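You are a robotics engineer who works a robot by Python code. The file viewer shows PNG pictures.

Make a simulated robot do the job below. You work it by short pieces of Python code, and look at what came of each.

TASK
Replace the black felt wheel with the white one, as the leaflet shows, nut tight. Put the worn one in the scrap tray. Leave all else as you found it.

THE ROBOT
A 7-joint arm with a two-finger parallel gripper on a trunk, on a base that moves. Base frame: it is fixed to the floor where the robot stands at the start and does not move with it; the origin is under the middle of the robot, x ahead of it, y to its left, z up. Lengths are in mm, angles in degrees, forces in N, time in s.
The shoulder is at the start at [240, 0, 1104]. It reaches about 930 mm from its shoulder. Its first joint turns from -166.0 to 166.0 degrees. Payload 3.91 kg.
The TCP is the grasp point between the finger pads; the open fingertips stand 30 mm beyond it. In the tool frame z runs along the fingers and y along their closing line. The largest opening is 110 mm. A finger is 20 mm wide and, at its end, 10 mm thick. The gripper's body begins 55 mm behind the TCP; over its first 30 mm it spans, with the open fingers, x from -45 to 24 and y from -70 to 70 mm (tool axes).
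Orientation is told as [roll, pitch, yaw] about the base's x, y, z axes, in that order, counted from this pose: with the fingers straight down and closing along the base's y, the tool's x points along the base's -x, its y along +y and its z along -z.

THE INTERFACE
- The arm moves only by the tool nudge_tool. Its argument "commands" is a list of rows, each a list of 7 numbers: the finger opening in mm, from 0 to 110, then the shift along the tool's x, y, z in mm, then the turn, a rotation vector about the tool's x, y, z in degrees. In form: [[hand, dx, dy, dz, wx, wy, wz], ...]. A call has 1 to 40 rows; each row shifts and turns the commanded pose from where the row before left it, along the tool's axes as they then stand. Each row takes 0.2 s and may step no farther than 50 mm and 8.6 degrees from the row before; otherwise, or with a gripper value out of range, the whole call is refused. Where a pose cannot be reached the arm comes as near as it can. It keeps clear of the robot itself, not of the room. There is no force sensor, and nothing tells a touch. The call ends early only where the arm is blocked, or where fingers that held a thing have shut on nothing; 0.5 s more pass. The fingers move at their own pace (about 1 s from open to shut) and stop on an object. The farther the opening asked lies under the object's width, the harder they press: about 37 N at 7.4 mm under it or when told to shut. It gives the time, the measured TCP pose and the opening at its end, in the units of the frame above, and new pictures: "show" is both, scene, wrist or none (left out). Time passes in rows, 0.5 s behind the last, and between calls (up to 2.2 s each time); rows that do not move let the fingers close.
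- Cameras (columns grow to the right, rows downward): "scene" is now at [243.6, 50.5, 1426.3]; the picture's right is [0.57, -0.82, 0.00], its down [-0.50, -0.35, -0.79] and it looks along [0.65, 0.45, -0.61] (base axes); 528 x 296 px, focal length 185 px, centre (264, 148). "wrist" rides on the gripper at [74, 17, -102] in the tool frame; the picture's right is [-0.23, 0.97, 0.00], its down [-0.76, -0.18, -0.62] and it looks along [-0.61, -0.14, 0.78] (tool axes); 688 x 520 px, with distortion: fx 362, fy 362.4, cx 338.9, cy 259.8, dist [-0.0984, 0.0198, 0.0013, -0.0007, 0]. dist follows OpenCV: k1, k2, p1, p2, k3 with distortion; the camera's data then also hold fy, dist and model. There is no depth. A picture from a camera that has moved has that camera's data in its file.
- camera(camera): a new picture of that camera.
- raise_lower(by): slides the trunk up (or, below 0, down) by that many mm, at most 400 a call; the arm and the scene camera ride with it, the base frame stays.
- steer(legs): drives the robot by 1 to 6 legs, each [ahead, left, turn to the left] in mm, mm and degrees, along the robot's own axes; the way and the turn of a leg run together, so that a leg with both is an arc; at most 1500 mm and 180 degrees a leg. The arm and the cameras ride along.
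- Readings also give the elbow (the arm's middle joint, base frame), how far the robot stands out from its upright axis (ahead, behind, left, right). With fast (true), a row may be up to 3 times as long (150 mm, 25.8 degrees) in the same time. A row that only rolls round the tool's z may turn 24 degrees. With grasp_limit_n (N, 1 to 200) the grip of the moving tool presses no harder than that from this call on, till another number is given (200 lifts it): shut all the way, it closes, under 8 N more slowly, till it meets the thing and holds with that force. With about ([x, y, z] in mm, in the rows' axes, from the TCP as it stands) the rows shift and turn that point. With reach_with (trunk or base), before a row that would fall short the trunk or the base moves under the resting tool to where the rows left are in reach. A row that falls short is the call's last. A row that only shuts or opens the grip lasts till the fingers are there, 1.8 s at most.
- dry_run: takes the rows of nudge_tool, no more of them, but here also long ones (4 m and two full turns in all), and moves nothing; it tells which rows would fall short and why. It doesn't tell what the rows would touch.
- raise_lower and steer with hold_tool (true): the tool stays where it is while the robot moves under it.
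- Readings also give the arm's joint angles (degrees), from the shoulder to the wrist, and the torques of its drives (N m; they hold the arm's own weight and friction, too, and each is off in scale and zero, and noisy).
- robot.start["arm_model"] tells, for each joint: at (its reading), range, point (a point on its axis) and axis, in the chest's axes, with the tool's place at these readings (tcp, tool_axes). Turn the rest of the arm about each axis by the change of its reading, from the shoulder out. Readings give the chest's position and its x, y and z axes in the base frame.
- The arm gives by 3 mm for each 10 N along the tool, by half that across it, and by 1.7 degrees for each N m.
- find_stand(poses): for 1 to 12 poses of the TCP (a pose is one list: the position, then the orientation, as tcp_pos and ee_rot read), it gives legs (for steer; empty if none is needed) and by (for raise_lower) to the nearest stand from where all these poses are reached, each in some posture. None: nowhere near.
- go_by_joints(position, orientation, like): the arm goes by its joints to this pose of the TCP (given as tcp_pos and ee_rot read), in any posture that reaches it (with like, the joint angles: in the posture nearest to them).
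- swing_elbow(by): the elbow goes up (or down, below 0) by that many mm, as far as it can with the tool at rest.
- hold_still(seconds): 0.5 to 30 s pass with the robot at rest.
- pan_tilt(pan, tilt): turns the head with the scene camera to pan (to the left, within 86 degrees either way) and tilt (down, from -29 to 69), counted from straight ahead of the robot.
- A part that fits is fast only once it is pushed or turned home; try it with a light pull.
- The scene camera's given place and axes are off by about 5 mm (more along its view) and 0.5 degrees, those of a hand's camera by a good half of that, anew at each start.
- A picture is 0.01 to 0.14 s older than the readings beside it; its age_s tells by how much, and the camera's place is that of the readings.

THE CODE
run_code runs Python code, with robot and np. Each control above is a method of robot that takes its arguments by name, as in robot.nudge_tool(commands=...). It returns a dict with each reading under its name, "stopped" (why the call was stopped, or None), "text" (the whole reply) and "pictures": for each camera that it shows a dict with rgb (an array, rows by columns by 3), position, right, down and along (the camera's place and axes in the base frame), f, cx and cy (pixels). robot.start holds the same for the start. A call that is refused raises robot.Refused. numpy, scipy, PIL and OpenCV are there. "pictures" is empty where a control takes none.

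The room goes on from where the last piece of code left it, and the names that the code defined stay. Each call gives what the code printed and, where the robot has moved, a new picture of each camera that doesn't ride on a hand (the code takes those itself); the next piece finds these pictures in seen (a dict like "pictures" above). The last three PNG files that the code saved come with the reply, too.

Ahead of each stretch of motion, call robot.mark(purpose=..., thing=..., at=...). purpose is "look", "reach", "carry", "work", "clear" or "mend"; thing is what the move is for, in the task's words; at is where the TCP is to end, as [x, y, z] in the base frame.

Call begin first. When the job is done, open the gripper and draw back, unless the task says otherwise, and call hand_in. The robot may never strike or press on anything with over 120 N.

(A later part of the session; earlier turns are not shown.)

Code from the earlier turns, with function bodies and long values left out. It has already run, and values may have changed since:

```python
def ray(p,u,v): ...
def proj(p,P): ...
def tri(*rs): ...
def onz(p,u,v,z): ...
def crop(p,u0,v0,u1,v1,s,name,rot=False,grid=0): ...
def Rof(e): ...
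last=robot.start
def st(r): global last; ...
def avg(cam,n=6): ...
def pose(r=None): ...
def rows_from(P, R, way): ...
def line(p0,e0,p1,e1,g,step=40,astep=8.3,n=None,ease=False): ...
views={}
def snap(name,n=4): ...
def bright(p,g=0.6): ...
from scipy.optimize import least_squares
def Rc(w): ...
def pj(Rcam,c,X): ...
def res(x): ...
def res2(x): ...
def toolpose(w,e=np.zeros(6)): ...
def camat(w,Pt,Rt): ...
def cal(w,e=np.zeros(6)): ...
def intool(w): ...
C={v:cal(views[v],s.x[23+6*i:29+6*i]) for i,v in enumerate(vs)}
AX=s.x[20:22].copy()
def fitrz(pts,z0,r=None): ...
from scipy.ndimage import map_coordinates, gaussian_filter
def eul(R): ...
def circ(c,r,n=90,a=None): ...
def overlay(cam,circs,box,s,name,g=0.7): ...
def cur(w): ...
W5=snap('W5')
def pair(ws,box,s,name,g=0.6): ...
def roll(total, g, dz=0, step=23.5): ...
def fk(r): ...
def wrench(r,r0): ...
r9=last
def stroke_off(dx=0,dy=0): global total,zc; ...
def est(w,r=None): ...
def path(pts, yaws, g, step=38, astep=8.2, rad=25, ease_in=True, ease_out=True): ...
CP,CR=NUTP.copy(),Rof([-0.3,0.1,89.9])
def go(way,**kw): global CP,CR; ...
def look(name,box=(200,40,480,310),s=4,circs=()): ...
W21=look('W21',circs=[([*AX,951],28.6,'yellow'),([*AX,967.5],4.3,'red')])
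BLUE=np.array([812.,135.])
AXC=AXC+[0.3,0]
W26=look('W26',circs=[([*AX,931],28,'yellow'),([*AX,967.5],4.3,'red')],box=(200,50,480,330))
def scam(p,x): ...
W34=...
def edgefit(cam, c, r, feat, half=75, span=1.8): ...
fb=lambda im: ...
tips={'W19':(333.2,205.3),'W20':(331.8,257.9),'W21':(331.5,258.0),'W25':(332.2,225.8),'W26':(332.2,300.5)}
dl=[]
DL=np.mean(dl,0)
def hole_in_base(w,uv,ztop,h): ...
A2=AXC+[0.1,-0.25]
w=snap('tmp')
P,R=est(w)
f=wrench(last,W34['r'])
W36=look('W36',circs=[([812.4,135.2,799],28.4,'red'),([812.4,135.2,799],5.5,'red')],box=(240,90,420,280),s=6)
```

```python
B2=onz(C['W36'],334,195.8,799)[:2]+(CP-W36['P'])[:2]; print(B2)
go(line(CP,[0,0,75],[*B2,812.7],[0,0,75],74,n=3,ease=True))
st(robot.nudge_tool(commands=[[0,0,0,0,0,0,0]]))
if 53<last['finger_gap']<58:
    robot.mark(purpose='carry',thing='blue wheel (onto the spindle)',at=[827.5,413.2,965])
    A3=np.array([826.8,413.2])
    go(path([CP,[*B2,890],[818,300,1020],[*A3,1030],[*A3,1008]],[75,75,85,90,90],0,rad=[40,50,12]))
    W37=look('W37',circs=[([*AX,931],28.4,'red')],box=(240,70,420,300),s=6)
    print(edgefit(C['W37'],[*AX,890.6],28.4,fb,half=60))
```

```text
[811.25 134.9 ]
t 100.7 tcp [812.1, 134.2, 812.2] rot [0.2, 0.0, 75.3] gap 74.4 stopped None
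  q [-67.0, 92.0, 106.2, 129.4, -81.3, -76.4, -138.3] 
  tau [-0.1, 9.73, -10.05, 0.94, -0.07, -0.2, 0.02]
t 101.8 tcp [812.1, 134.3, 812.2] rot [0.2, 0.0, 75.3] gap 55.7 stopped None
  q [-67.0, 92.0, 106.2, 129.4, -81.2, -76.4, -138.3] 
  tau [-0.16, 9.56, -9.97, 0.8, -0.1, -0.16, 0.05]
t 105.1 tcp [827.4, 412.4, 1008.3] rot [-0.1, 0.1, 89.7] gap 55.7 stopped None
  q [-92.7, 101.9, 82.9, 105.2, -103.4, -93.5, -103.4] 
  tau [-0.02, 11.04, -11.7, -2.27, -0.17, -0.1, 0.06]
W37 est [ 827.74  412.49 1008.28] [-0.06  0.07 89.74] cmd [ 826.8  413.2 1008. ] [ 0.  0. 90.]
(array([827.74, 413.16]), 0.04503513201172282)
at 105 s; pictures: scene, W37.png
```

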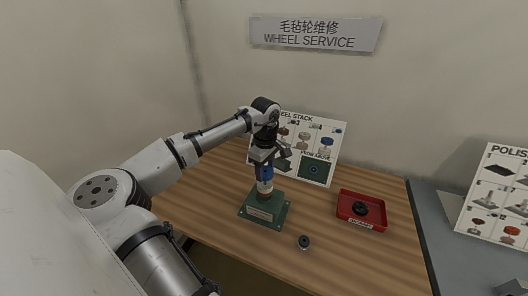

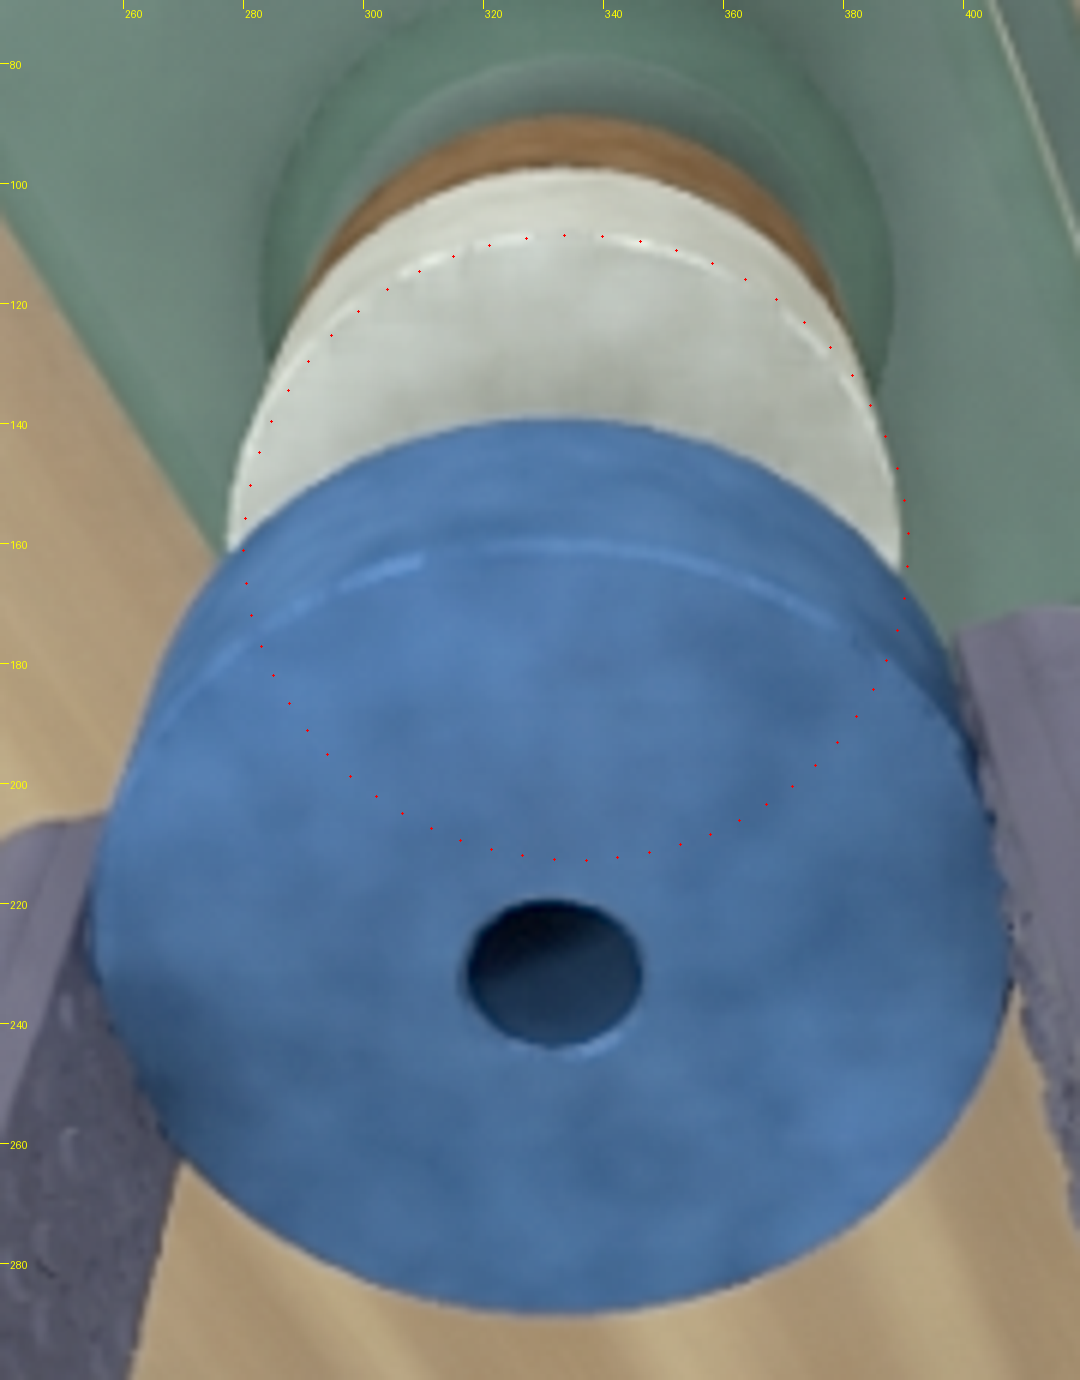

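```python
b,e=edgefit(C['W37'],[*AX,890.6],28.4,fb,half=60); h,p_=hole_in_base(W37,(331.7,231.7),13.7,20); d=b+DL-h[:2]; print(p_,d)
A4=A3+d
go([([*A4,z],[0,0,90],0) for z in (1004,1001.5,999,996)])
w=snap('tmp'); P,R=est(w); f=wrench(last,W37['r']); print(P,f)
if P[2]<997.4 and f[2]>-4:
    go([([*A4,z],[0,0,90],0) for z in (989,979,970,965.5,963)])
    W38=look('W38',box=(200,50,480,330)); print(wrench(last,W21['r']))
    pair([W21,W38],(250,70,420,295),5,'a.png')
```

```text
[ 0.26 -0.1  13.7 ] [-0.21  0.77]
t 106.3 tcp [828.0, 413.1, 996.3] rot [-0.2, 0.1, 89.7] gap 55.7 stopped None
  q [-92.9, 100.8, 83.8, 105.7, -102.1, -92.7, -103.4] 
  tau [-0.48, 11.18, -11.7, -2.07, -0.02, -0.1, 0.0]
[827.58 413.71 996.35] [-1.83 -0.43 -0.26  0.23 -0.41  0.06]
t 107.6 tcp [826.4, 413.6, 965.1] rot [-0.2, 0.0, 89.7] gap 55.7 stopped None
  q [-92.8, 98.2, 86.4, 106.8, -98.9, -90.9, -103.9] 
  tau [0.37, 10.25, -9.05, -1.53, -0.07, -0.17, -0.01]
W38 est [827.01 413.6  964.92] [-0.15 -0.01 89.69] cmd [826.59 413.97 963.  ] [ 0.  0. 90.]
[ 0.29 -1.29 -6.07  0.26  0.04  0.08]
at 108 s; pictures: scene, W38.png, a.png
```

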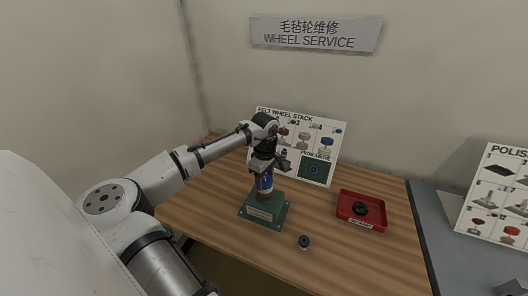

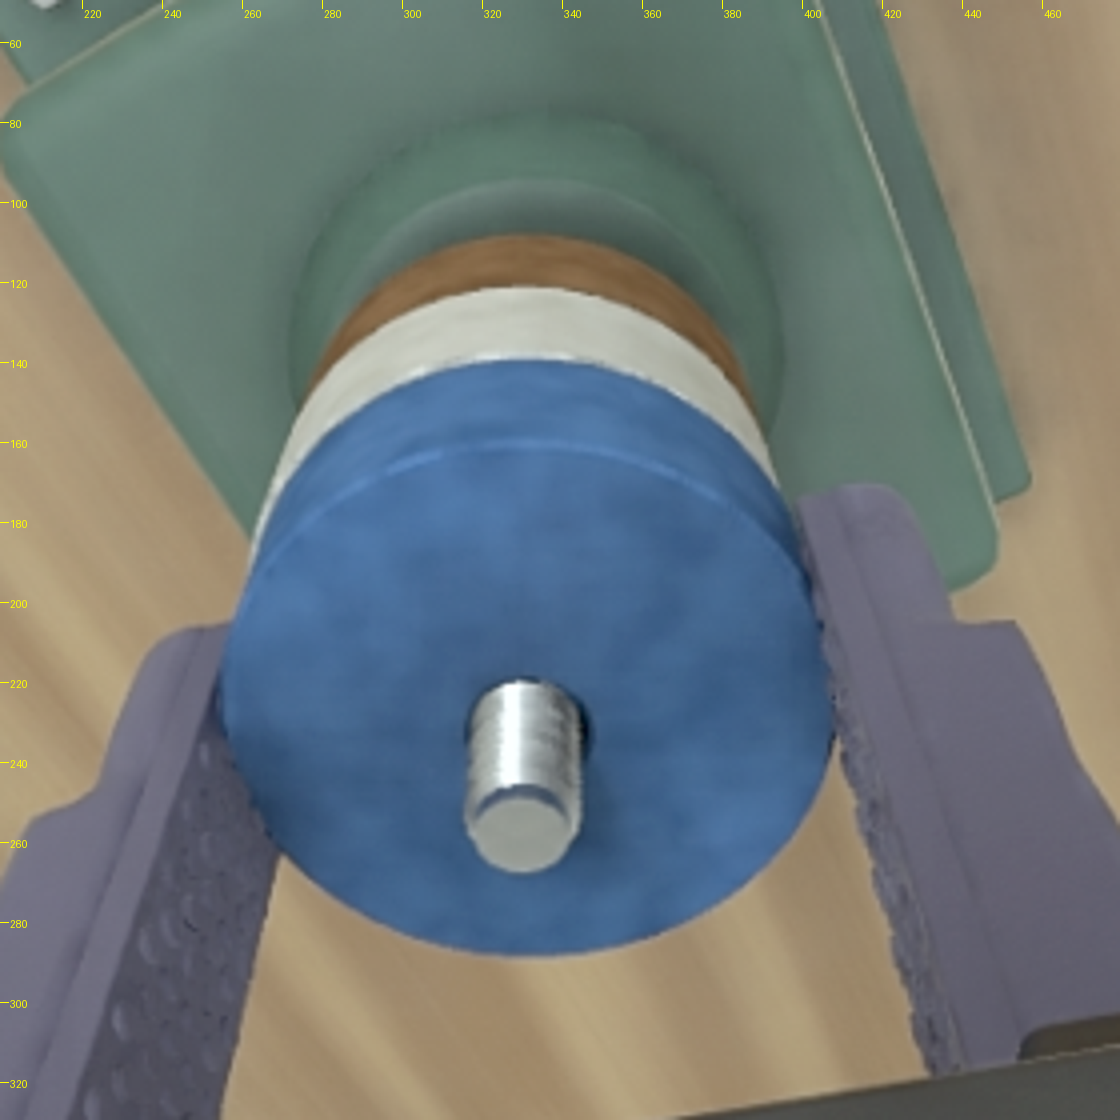

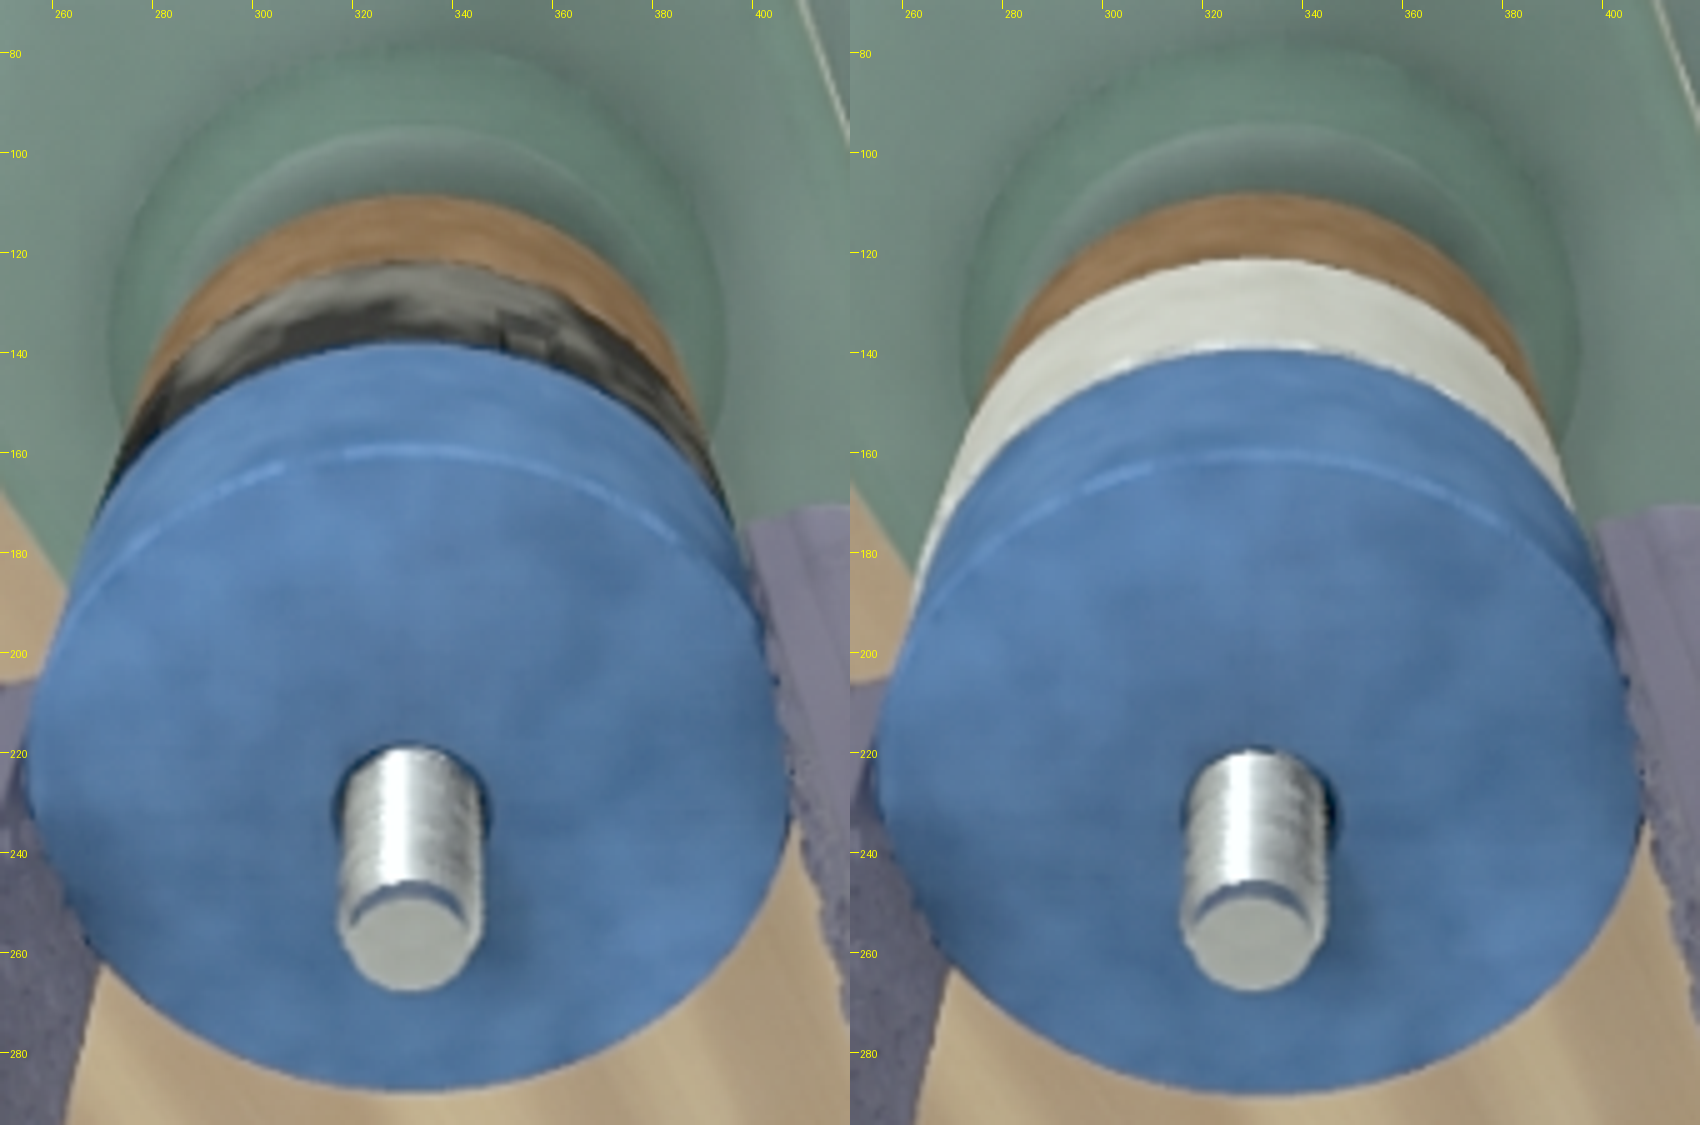

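```python
robot.mark(purpose='clear',thing='blue wheel',at=[827,413.5,1020])
go([([*A4,965],[0,0,90],74),([*A4,965],[0,0,90],74)],grasp_limit_n=200)
robot.mark(purpose='reach',thing='nut',at=[789,224.7,820])
N2=np.array([788.7,224.7])
way=path([CP,[*A4,1022],[803,300,1015],[*N2,915],[*N2,848]],[90]*5,74,rad=[14,50,30])
way=[(p_,e_,74 if p_[1]>380 else 54) for p_,e_,g in way]
go(way)
W39=look('W39',circs=[([*N2,806.6],18,'red'),([*N2,806.6],5.17,'red')],box=(260,110,400,250),s=8)
```

```text
t 108.5 tcp [826.3, 413.6, 964.9] rot [-0.2, 0.1, 90.1] gap 73.6 stopped None
  q [-92.8, 98.2, 86.4, 106.9, -98.9, -90.9, -104.5] 
  tau [-0.27, 11.05, -11.66, -1.82, -0.13, -0.14, 0.09]
t 111.5 tcp [789.8, 224.1, 848.0] rot [-0.2, 0.1, 90.1] gap 53.8 stopped None
  q [-83.2, 95.2, 101.1, 131.8, -86.3, -78.2, -138.6] 
  tau [-0.39, 9.13, -10.14, -0.17, -0.07, -0.12, 0.12]
W39 est [789.88 224.27 848.46] [-0.19 -0.   90.09] cmd [788.7 224.7 848. ] [ 0.  0. 90.]
at 112 s; pictures: scene, W39.png
```

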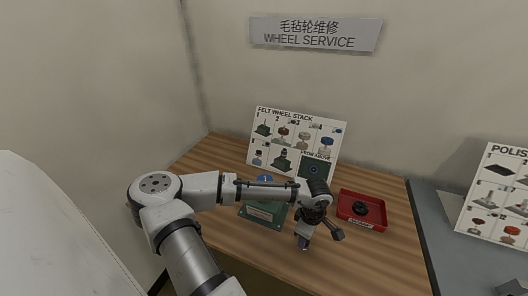

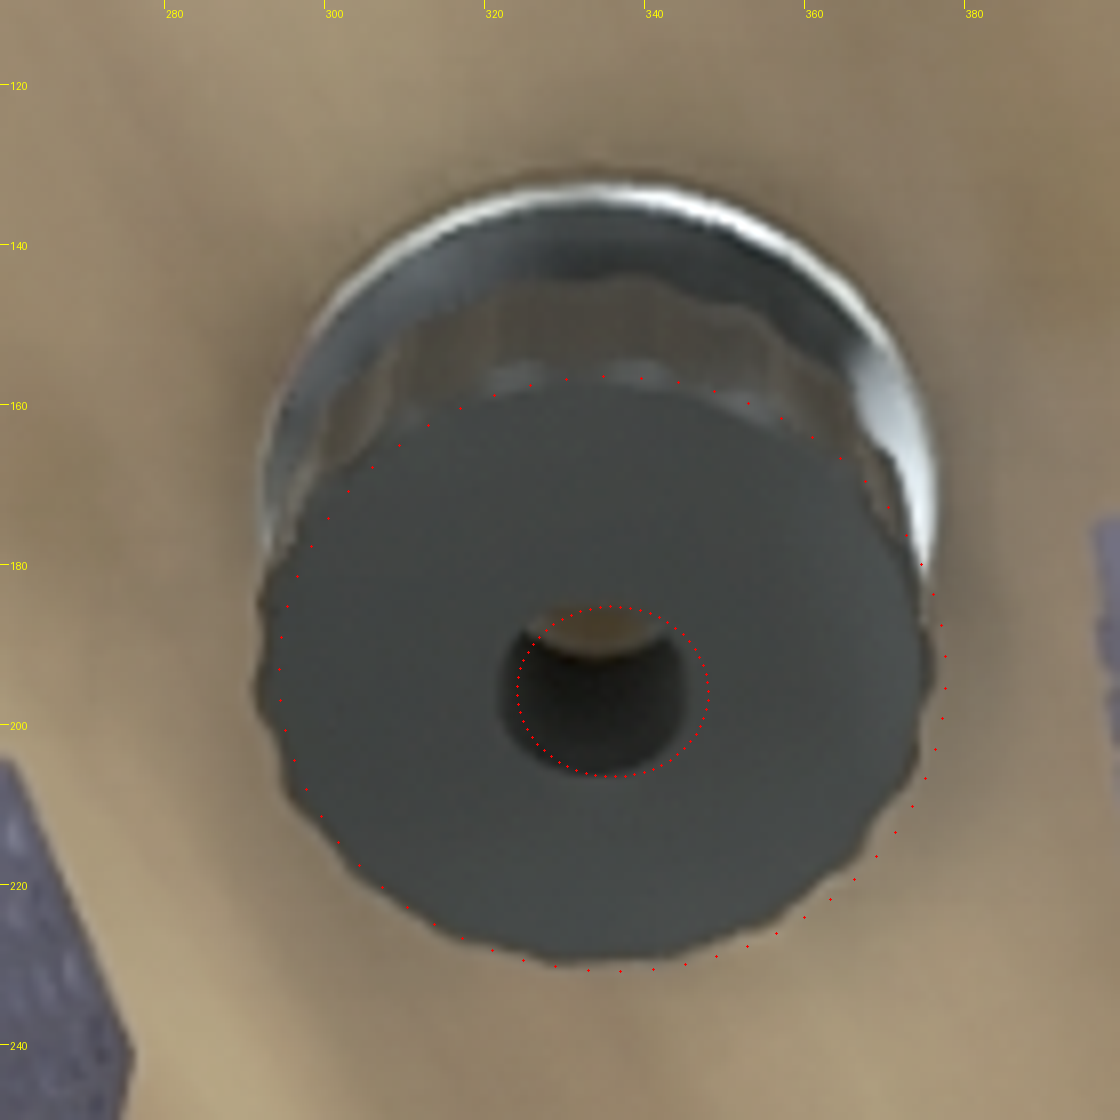

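```python
N3=onz(C['W39'],333.4,195.7,806.6)[:2]+(CP-W39['P'])[:2]; print(N3)
go(line(CP,[0,0,90],[*N3,819.7],[0,0,90],54,n=3,ease=True))
st(robot.nudge_tool(commands=[[0,0,0,0,0,0,0]])); W40=look('W40')
if 34<last['finger_gap']<39:
    robot.mark(purpose='carry',thing='nut (onto the spindle)',at=[827.5,413.2,1000])
    A5=np.array([826.8,413.4])
    go(path([CP,[*N3,930],[800,300,1030],[*A5,1036],[*A5,1014]],[90,98,122,143,145],0,rad=[40,50,12]))
    W41=look('W41',circs=[([*AX,951],28.4,'red')],box=(240,70,420,280),s=6)
```

```text
[788.6  224.63]
t 112.6 tcp [789.3, 224.4, 818.1] rot [-0.3, 0.1, 90.1] gap 53.8 stopped None
  q [-82.7, 92.7, 105.1, 131.0, -81.9, -76.7, -138.9] 
  tau [-0.34, 9.78, -10.22, 0.97, -0.14, -0.2, 0.02]
t 113.9 tcp [789.2, 224.5, 818.2] rot [-0.3, 0.1, 90.1] gap 35.9 stopped None
  q [-82.7, 92.7, 105.1, 131.0, -81.9, -76.8, -138.9] 
  tau [-0.07, 9.35, -9.93, 0.61, -0.07, -0.12, 0.03]
W40 est [788.97 224.46 819.08] [-0.2   0.07 90.11] cmd [788.6  224.63 819.7 ] [ 0.  0. 90.]
t 117.0 tcp [827.8, 412.4, 1013.4] rot [0.0, 0.0, 145.1] gap 35.9 stopped None
  q [-93.0, 106.4, 85.4, 104.8, -107.1, -90.2, -157.4] 
  tau [-0.1, 10.96, -12.0, -3.0, -0.15, -0.16, 0.1]
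W41 est [ 827.63  412.76 1014.  ] [  0.07  -0.02 145.06] cmd [ 826.8  413.4 1014. ] [  0.   0. 145.]
at 117 s; pictures: scene, W40.png, W41.png
```

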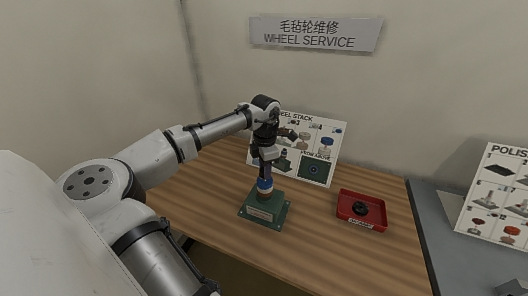

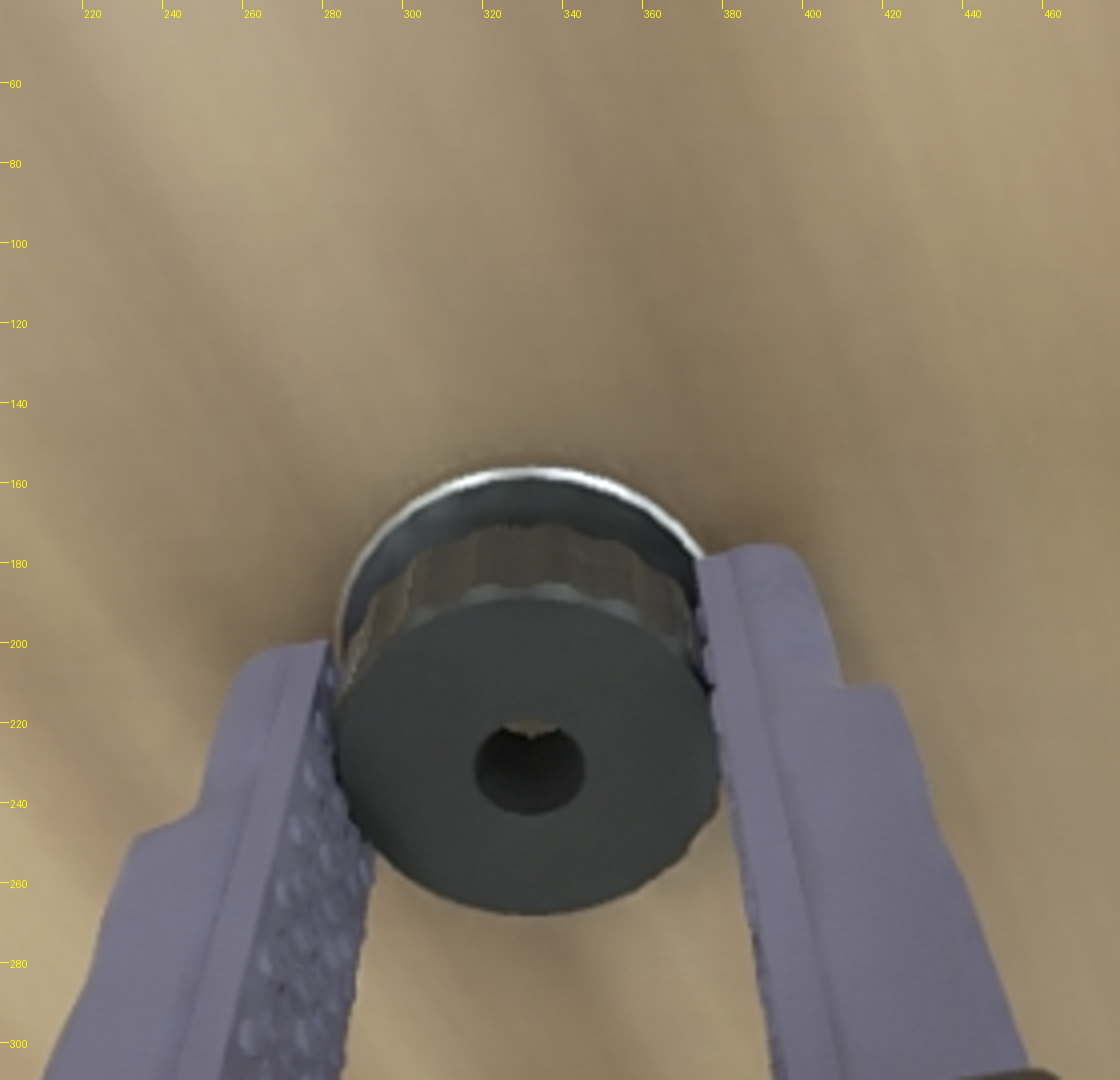

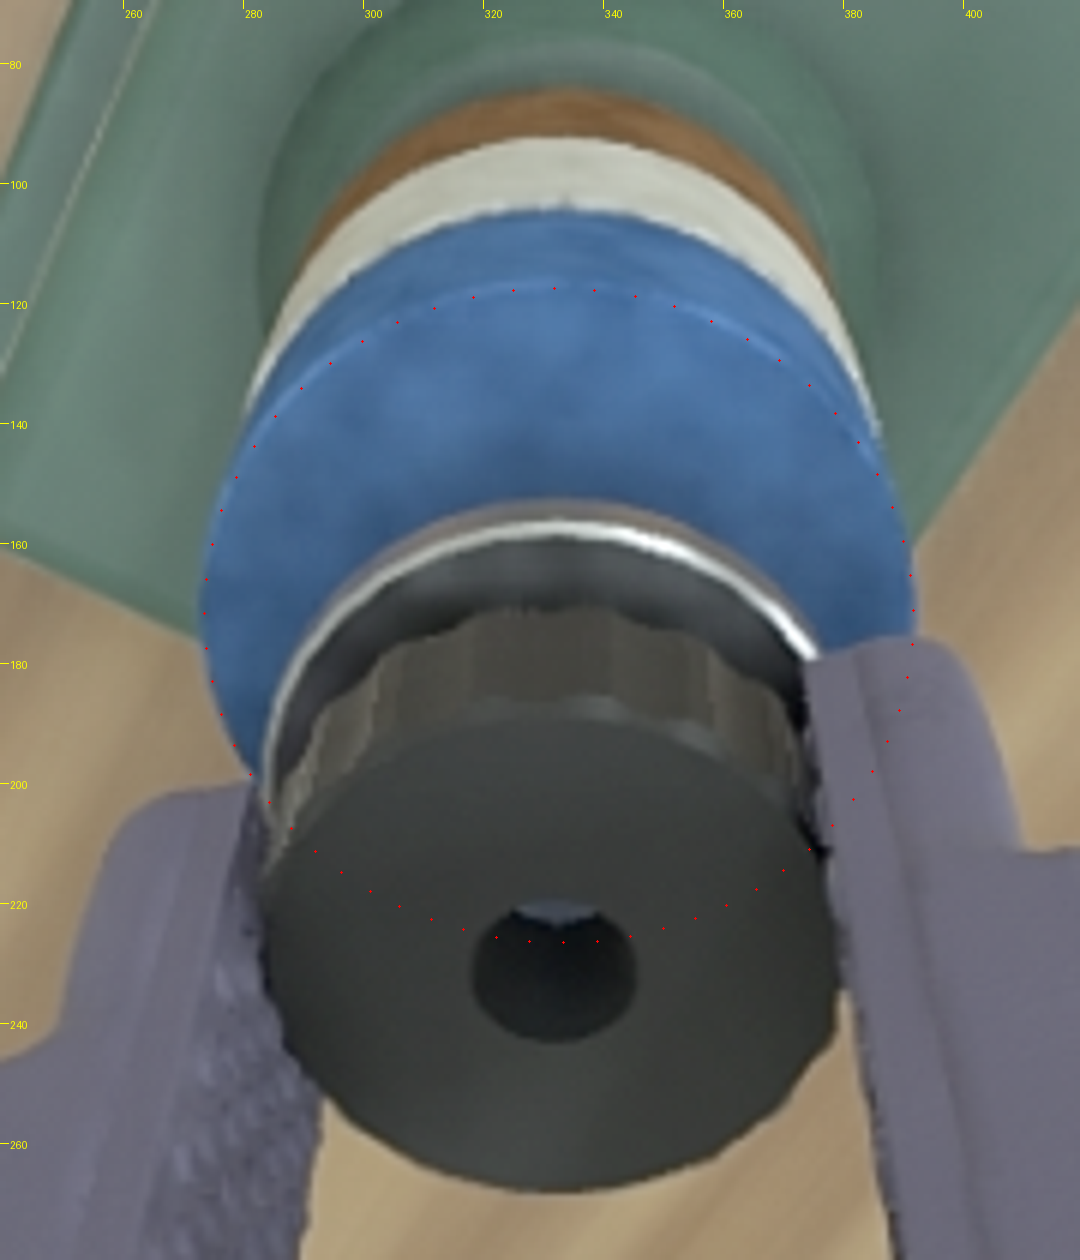

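```python
print('collar',fitrz([('W3',330,59.5),('W3',283,105),('W3',380,108),('W2',369,72.3),('W2',325.3,116),('W2',410,112),('W1',293,114),('W1',331.7,150),('W0',428,261.3)],860))
zc_,rc_=fitrz([('W3',330,59.5),('W3',283,105),('W3',380,108),('W2',369,72.3),('W2',325.3,116),('W2',410,112),('W1',293,114),('W1',331.7,150),('W0',428,261.3)],860)[0]
fg=lambda im:-im.sum(2)
for k,uv in (('W7',(332,232)),('W10',(331.5,231.2)),('W12',(332,231.6)),('W41',(331.7,231.3))):
    w=views[k]
    if 'P' not in w: w['P'],w['R']=cur(w); C[k]=camat(w,w['P'],w['R'])
    b,e=edgefit(C[k],[*AX,890.6],28.4,fb,half=50); c_,e2=edgefit(C[k],[*AX,zc_],rc_,fg,half=80); h,p_=hole_in_base(w,uv,13.3,27)
    print(k,p_,'brown-hole',b-h[:2],round(e,2),'collar-hole',c_-h[:2],round(e2,2))
```

```text
collar (array([859.25,  35.54]), array([ 0.06,  0.26, -0.31,  0.02, -0.25,  0.18, -0.07,  0.08,  0.04]))
W7 [ 0.36  0.05 13.3 ] brown-hole [-0.47  0.59] 0.1 collar-hole [-0.59 -0.19] 0.45
W10 [ 0.74 -0.05 13.3 ] brown-hole [-0.25  0.39] 0.08 collar-hole [-0.3  -0.06] 0.27
W12 [ 0.53  0.09 13.3 ] brown-hole [-0.48  0.66] 0.09 collar-hole [-0.55  0.2 ] 0.26
W41 [ 0.68  0.02 13.3 ] brown-hole [0.06 0.42] 0.07 collar-hole [-0.66 -1.03] 0.74
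at 117 s; pictures: none, as the robot has not moved
```

```python
A6=A5+[0.3,-0.2]
go([([*A6,z],[0,0,145],0) for z in (1010.5,1008,1005.5,1003)])
w=snap('tmp'); P,R=est(w); f=wrench(last,W41['r']); print(P,f)
if P[2]<1004.4 and f[2]>-4:
    go([([*A6,z],[0,0,145],0) for z in (1000,997.5)])
W42=look('W42',box=(240,70,420,280),s=6); print(wrench(last,W41['r']))
```

```text
t 118.2 tcp [828.7, 413.8, 1002.8] rot [0.0, 0.0, 145.0] gap 35.9 stopped None
  q [-92.9, 105.5, 86.3, 105.3, -106.0, -89.4, -157.7] 
  tau [-0.36, 10.72, -11.56, -2.81, -0.02, -0.08, 0.07]
[ 828.21  413.51 1003.11] [-0.96 -0.17 -1.44  0.15 -0.3   0.03]
t 118.8 tcp [827.9, 413.4, 1000.1] rot [-0.1, -0.1, 145.0] gap 35.6 stopped None
  q [-92.9, 105.2, 86.6, 105.4, -105.6, -89.2, -157.8] 
  tau [0.6, 9.9, -9.29, -2.53, -0.05, -0.06, 0.09]
W42 est [827.85 413.49 999.94] [ -0.    -0.13 145.01] cmd [827.1 413.2 997.5] [  0.   0. 145.]
[ 2.44 -0.04 -6.2   0.11  0.4   0.02]
at 119 s; pictures: scene, W42.png
```

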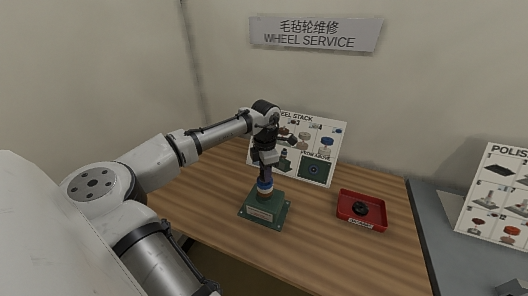

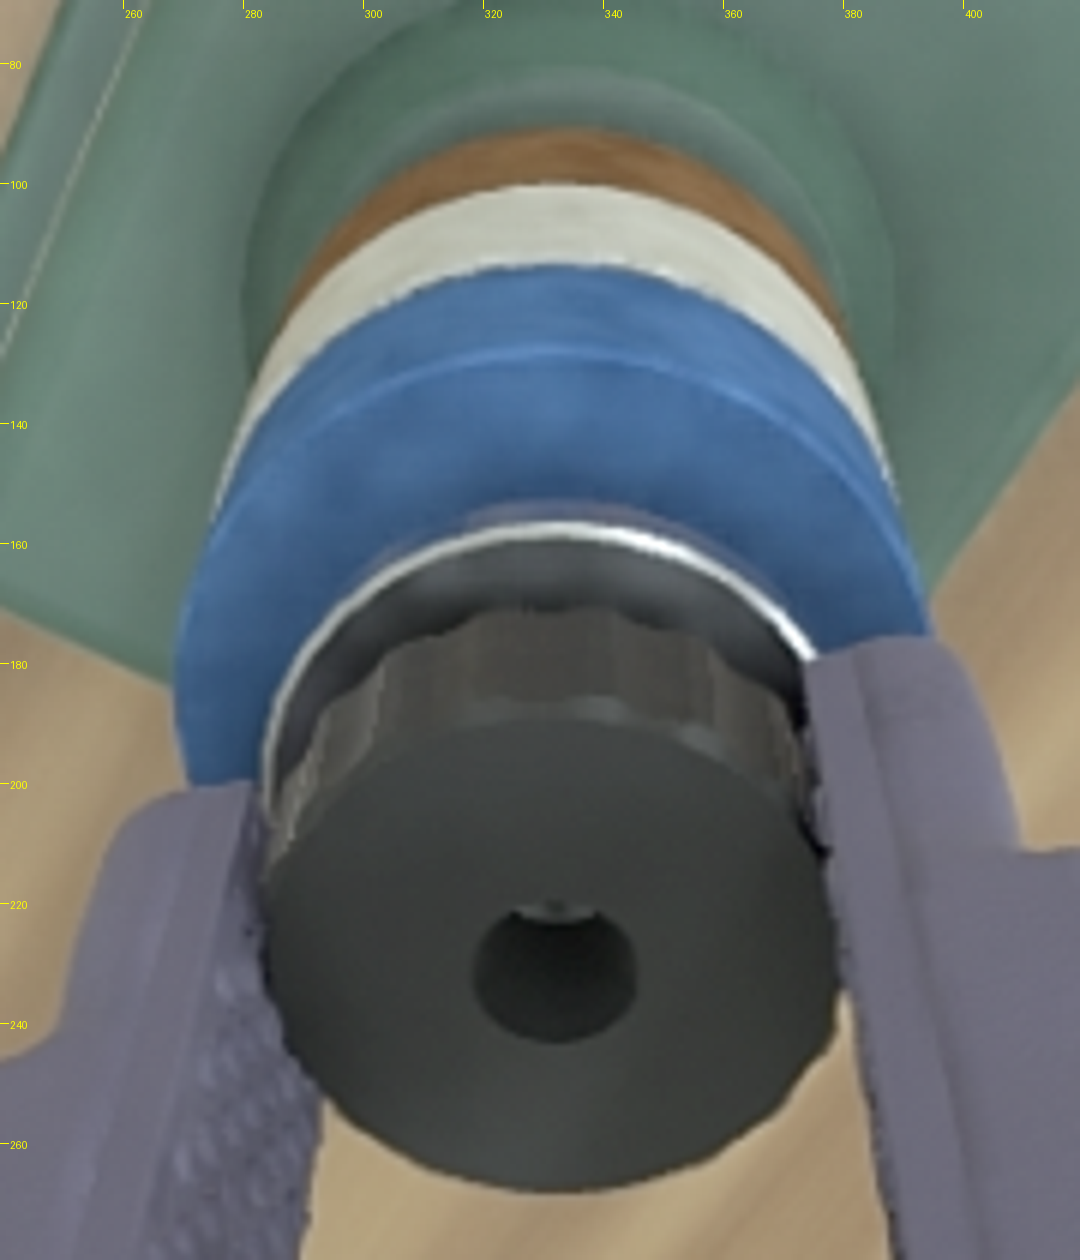

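```python
YAW=145.
def turn(to,g,z,step=23.5,pre=(),**kw):
    global YAW
    n=int(np.ceil(abs(to-YAW)/step)); p0=np.array(pre[-1][0]) if pre else CP
    way=list(pre)+line(p0,[0,0,YAW],[*A6,z],[0,0,to],g,n=n)
    r=go(way,**kw); YAW=to; return r
robot.mark(purpose='work',thing='nut (screw on)',at=[827.5,413.2,992])
turn(-175,0,996.3); W43=look('W43'); print(wrench(last,r9))
go([([*A6,1000.8],[0,0,-175],0)]); W44=look('W44'); print(wrench(last,r9))
pair([W42,W43,W44],(255,75,415,280),4,'a.png')
import os; os.remove('W43.png'); os.remove('W44.png')
```

```text
t 122.1 tcp [828.2, 412.1, 998.5] rot [0.0, 0.1, -174.9] gap 35.6 stopped None
  q [-91.6, 94.4, 78.9, 105.6, -97.4, -99.4, 160.1] 
  tau [-0.4, 10.28, -9.38, -0.47, -0.15, -0.18, 0.13]
W43 est [827.55 412.68 998.68] [   0.06    0.01 -174.95] cmd [827.1 413.2 996.3] [   0.    0. -175.]
[-2.14 -1.82 -5.88  0.29 -0.46 -0.02]
t 122.5 tcp [828.2, 412.1, 998.5] rot [0.0, 0.0, -175.0] gap 35.6 stopped None
  q [-91.7, 94.4, 78.8, 105.6, -97.4, -99.5, 160.1] 
  tau [-0.1, 12.55, -14.28, -1.18, -0.22, -0.16, 0.04]
W44 est [827.43 412.97 998.67] [   0.07   -0.06 -175.05] cmd [ 827.1  413.2 1000.8] [   0.    0. -175.]
[-1.07 -1.54  5.4   0.12 -0.26  0.07]
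at 123 s; pictures: scene, a.png
```

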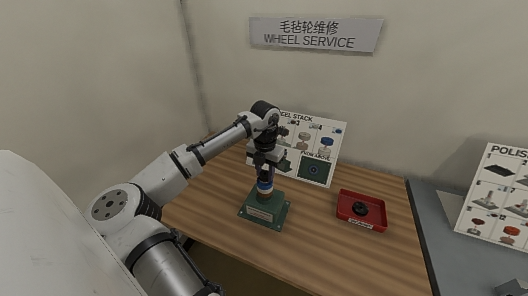

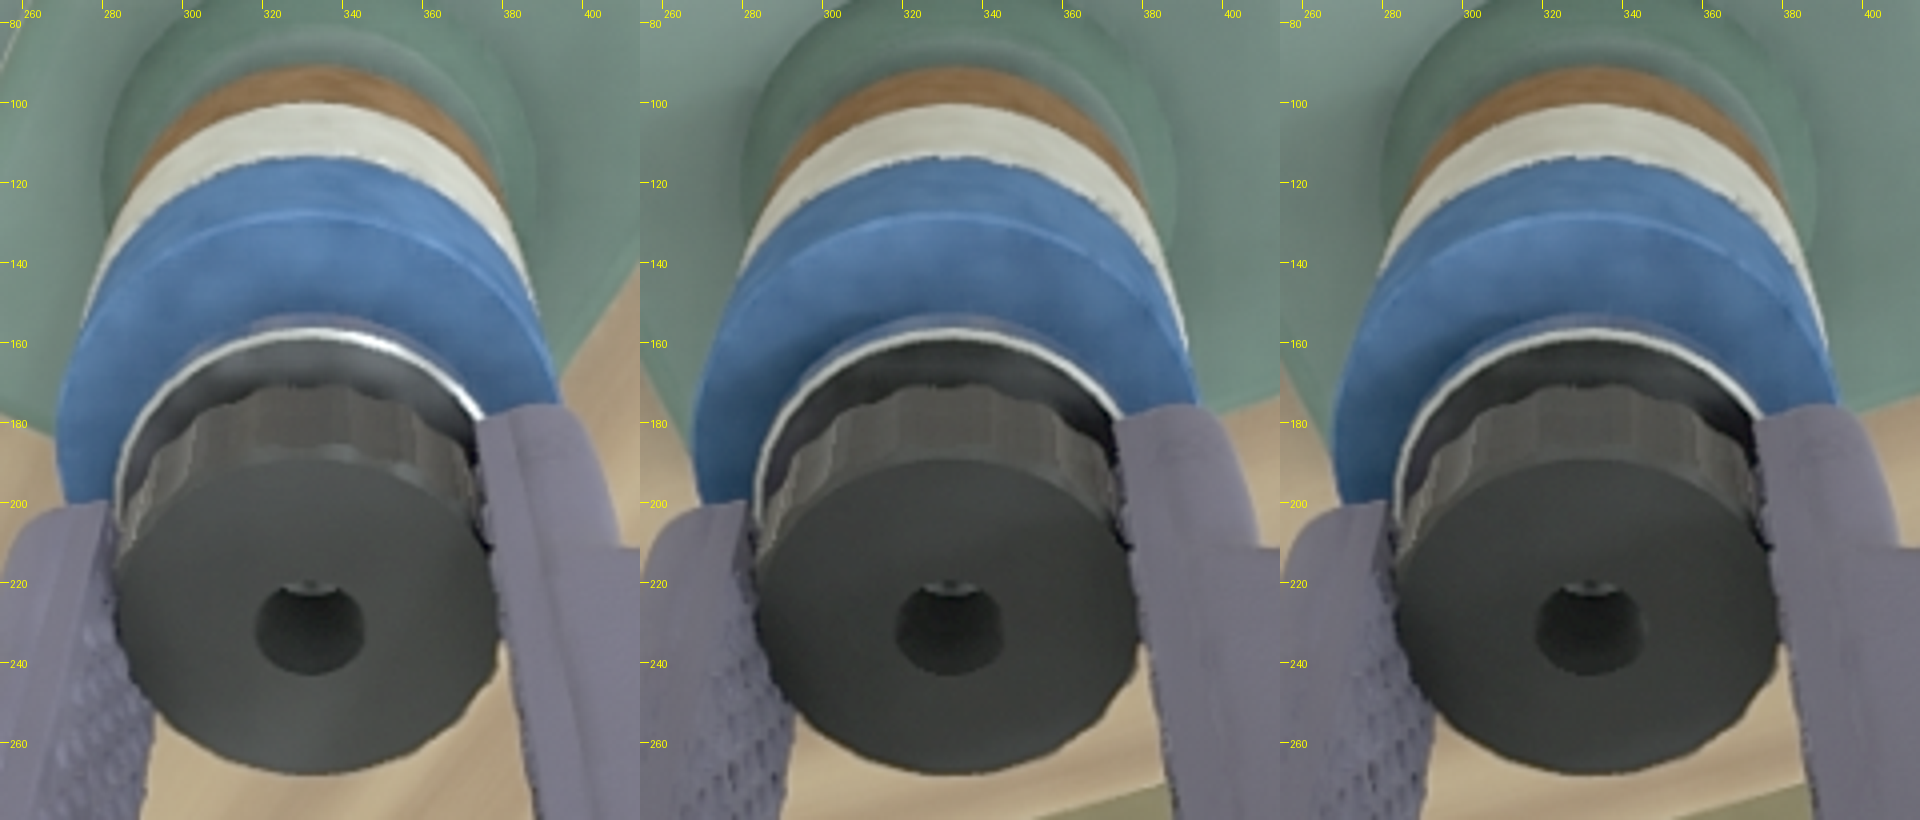

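```python
zn=998.6; on=320
def back():
    pre=[([*A6,zn],[0,0,YAW],50)]*2
    turn(145,50,zn,pre=pre)
ws=[]
for i in range(4):
    back()
    zn-=1.33
    turn(-175,0,zn-0.3,pre=[(CP,[0,0,145],0)]); on+=320
    w=snap('tmp'); P,R=est(w); ws.append(w); print('on',on,P,eul(R),wrench(last,r9))
    if abs(last['joint torques'][6])>0.3 or last['stopped']: break
pair(ws[-2:]+[W5],(255,75,415,280),4,'a.png')
```

```text
t 126.3 tcp [828.6, 412.1, 998.9] rot [0.0, -0.2, 145.0] gap 50.0 stopped None
  q [-92.9, 110.0, 90.4, 105.4, -109.2, -84.7, -156.4] 
  tau [-0.43, 10.73, -10.87, -3.25, -0.13, -0.11, 0.13]
t 130.2 tcp [827.9, 412.2, 998.1] rot [0.2, -0.1, -175.4] gap 36.6 stopped None
  q [-91.3, 93.1, 78.0, 105.5, -96.5, -100.7, 160.4] 
  tau [-0.17, 10.89, -10.31, -1.03, 0.04, -0.2, 0.04]
on 640 [828.01 412.6  997.45] [   0.16   -0.16 -175.4 ] [-0.19 -1.02 -3.43  0.3  -0.09  0.07]
t 134.6 tcp [828.1, 411.9, 998.2] rot [0.1, 0.1, 145.3] gap 50.8 stopped None
  q [-93.0, 110.1, 90.6, 105.4, -109.4, -84.3, -156.5] 
  tau [-0.27, 11.23, -11.39, -3.32, -0.05, -0.18, 0.12]
t 138.6 tcp [828.1, 412.2, 995.6] rot [0.1, 0.0, -175.2] gap 36.4 stopped None
  q [-91.3, 93.2, 77.9, 105.4, -96.6, -100.7, 160.3] 
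  tau [0.01, 11.28, -12.08, -1.75, 0.07, -0.21, 0.13]
on 960 [828.25 412.12 995.71] [   0.19   -0.06 -175.23] [ 1.73  0.63  0.42 -0.01  0.29 -0.02]
t 142.9 tcp [828.2, 411.7, 995.6] rot [0.2, -0.2, 145.0] gap 50.6 stopped None
  q [-92.9, 109.7, 90.6, 105.5, -109.0, -84.5, -156.5] 
  tau [-0.3, 10.79, -11.31, -3.32, -0.06, -0.16, 0.13]
t 146.8 tcp [828.0, 412.8, 995.1] rot [0.2, -0.1, -175.3] gap 36.7 stopped None
  q [-91.5, 93.3, 78.6, 105.6, -96.5, -100.0, 160.4] 
  tau [0.42, 11.2, -12.39, -1.12, -0.03, -0.08, 0.03]
on 1280 [827.74 413.29 995.26] [   0.25   -0.06 -175.32] [ 0.84 -1.38  0.44  0.25  0.    0.08]
t 151.1 tcp [827.9, 412.7, 995.4] rot [0.2, -0.1, 145.3] gap 49.8 stopped None
  q [-92.9, 110.8, 91.5, 105.5, -109.9, -83.4, -156.3] 
  tau [-0.42, 11.15, -11.34, -3.48, -0.15, -0.21, 0.11]
t 155.2 tcp [828.3, 412.6, 993.3] rot [0.2, 0.0, -175.1] gap 37.1 stopped None
  q [-91.6, 94.0, 79.0, 105.6, -97.1, -99.4, 160.2] 
  tau [0.13, 11.24, -11.86, -1.18, -0.03, -0.15, 0.11]
on 1600 [827.9  413.37 993.17] [   0.2    -0.02 -175.17] [ 0.47 -0.84 -0.3   0.18  0.   -0.  ]
at 155 s; pictures: scene, a.png
```

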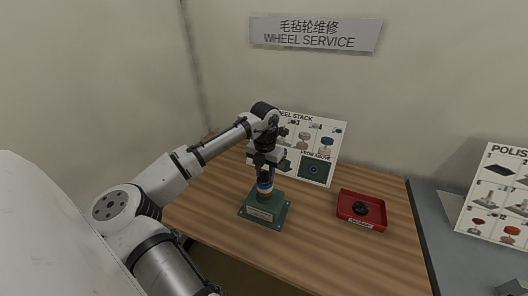

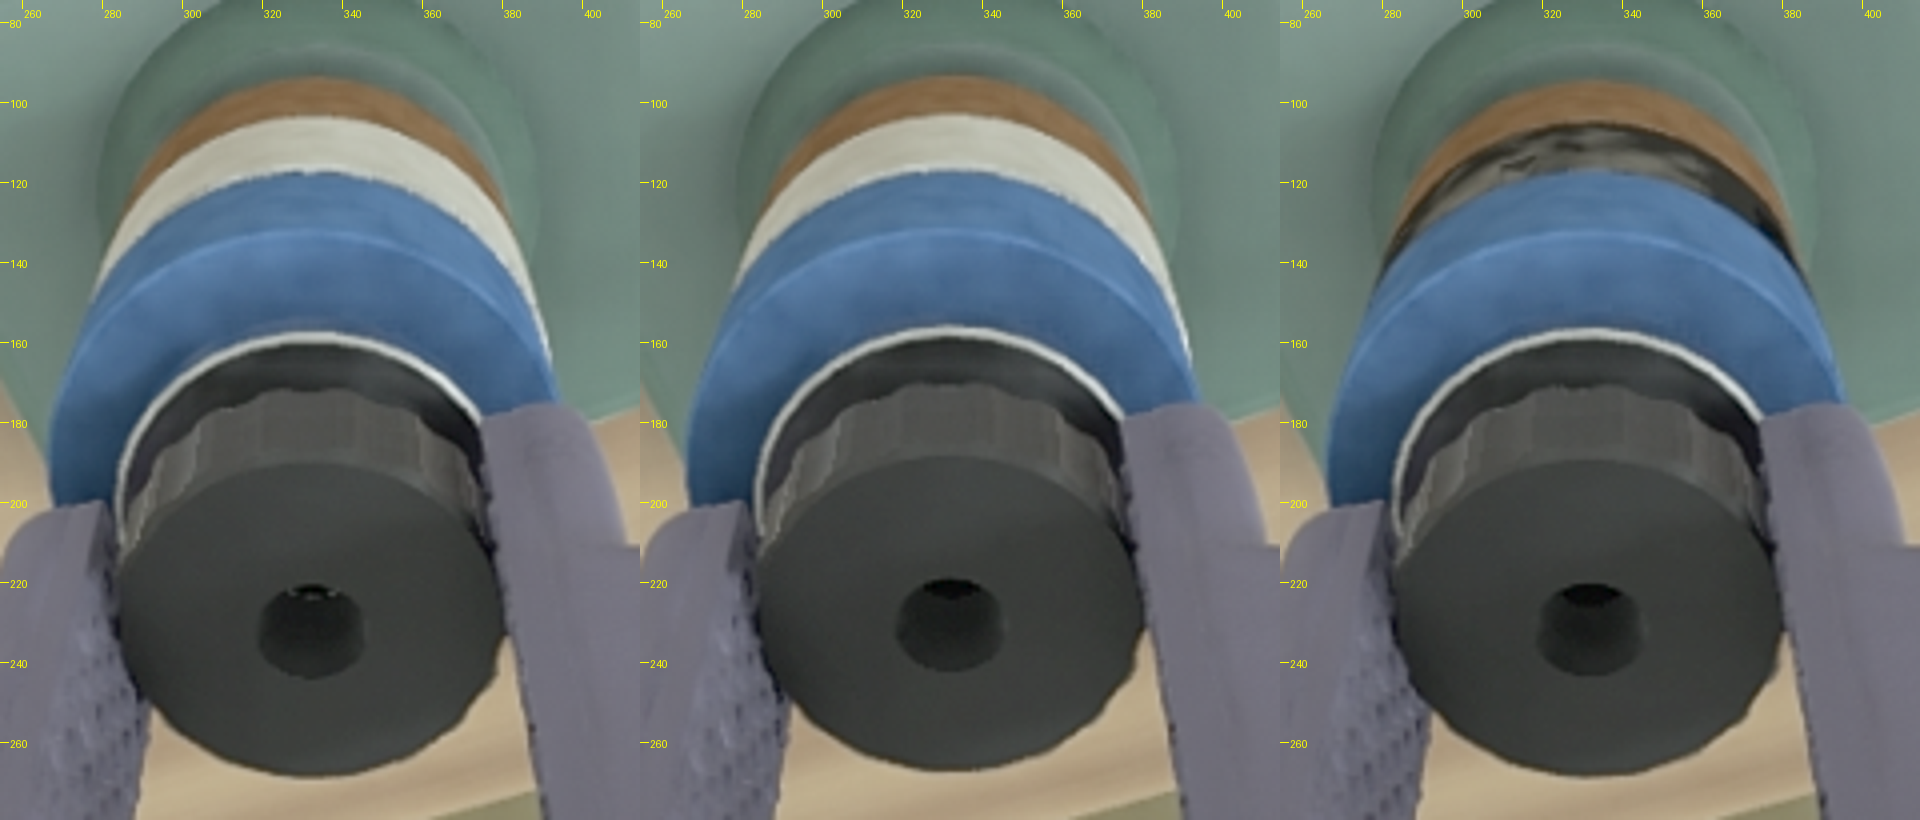

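```python
print(np.round(ws[-1]['rgb'][216:230,330:335].mean((1,2)),0)); print(np.round(W5['rgb'][216:230,330:335].mean((1,2)),0))
robot.mark(purpose='work',thing='nut (tighten)',at=[827.5,413.2,992])
zn=992.8
back()
ws=[]
for i,a in enumerate((70,40,40,40,40,40)):
    zn-=a/240
    turn(YAW-a,0,zn,step=20,pre=[(CP,[0,0,145],0)] if i==0 else ()); on+=a
    w=snap('tmp'); P,R=est(w); ws.append(w); print('on',on,'yaw cmd',YAW,P,eul(R))
    if abs(last['joint torques'][6])>0.25 or last['stopped']: break
pair(ws[-3:],(255,75,415,280),4,'a.png')
```

```text
[22. 22. 23. 16.  1.  1.  1.  2.  3.  7.  7.  6.  6.  6.]
[23. 22. 22. 23. 21.  1.  1.  1.  1.  1.  3.  6.  7.  6.]
t 159.3 tcp [827.8, 412.8, 992.4] rot [0.3, -0.1, 145.4] gap 50.1 stopped None
  q [-92.9, 110.6, 91.6, 105.6, -109.7, -83.3, -156.5] 
  tau [-0.55, 11.07, -11.24, -3.47, -0.02, -0.11, 0.13]
t 161.2 tcp [827.4, 412.6, 992.3] rot [0.2, 0.2, 74.7] gap 37.4 stopped None
  q [-92.8, 103.9, 86.6, 105.7, -104.4, -89.7, -87.8] 
  tau [-0.09, 11.05, -12.72, -3.99, 0.32, 0.23, 0.16]
on 1670 yaw cmd 75 [827.64 412.89 992.17] [ 0.24  0.12 74.71]
t 162.0 tcp [827.5, 412.7, 992.1] rot [0.1, 0.1, 35.0] gap 37.4 stopped None
  q [-92.6, 100.6, 84.1, 105.8, -101.8, -92.9, -48.9] 
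  tau [0.31, 11.44, -12.5, -4.1, 0.44, 0.09, 0.14]
on 1710 yaw cmd 35 [827.55 413.15 992.3 ] [ 0.19  0.   35.02]
t 162.8 tcp [827.4, 412.9, 991.9] rot [0.2, 0.1, -4.9] gap 37.4 stopped None
  q [-92.3, 98.3, 82.4, 105.9, -99.9, -95.1, -9.6] 
  tau [1.08, 11.3, -12.82, -2.98, 0.27, 0.3, 0.16]
on 1750 yaw cmd -5 [827.47 412.83 992.45] [ 0.22  0.08 -4.83]
t 163.6 tcp [827.4, 413.1, 991.8] rot [0.3, 0.1, -44.4] gap 37.4 stopped None
  q [-92.1, 96.0, 80.9, 106.1, -98.1, -97.0, 29.7] 
  tau [1.14, 11.24, -12.74, -1.43, -0.19, 0.12, 0.37]
on 1790 yaw cmd -45 [827.27 413.27 991.8 ] [  0.27   0.09 -44.48]
at 164 s; pictures: scene, a.png
```

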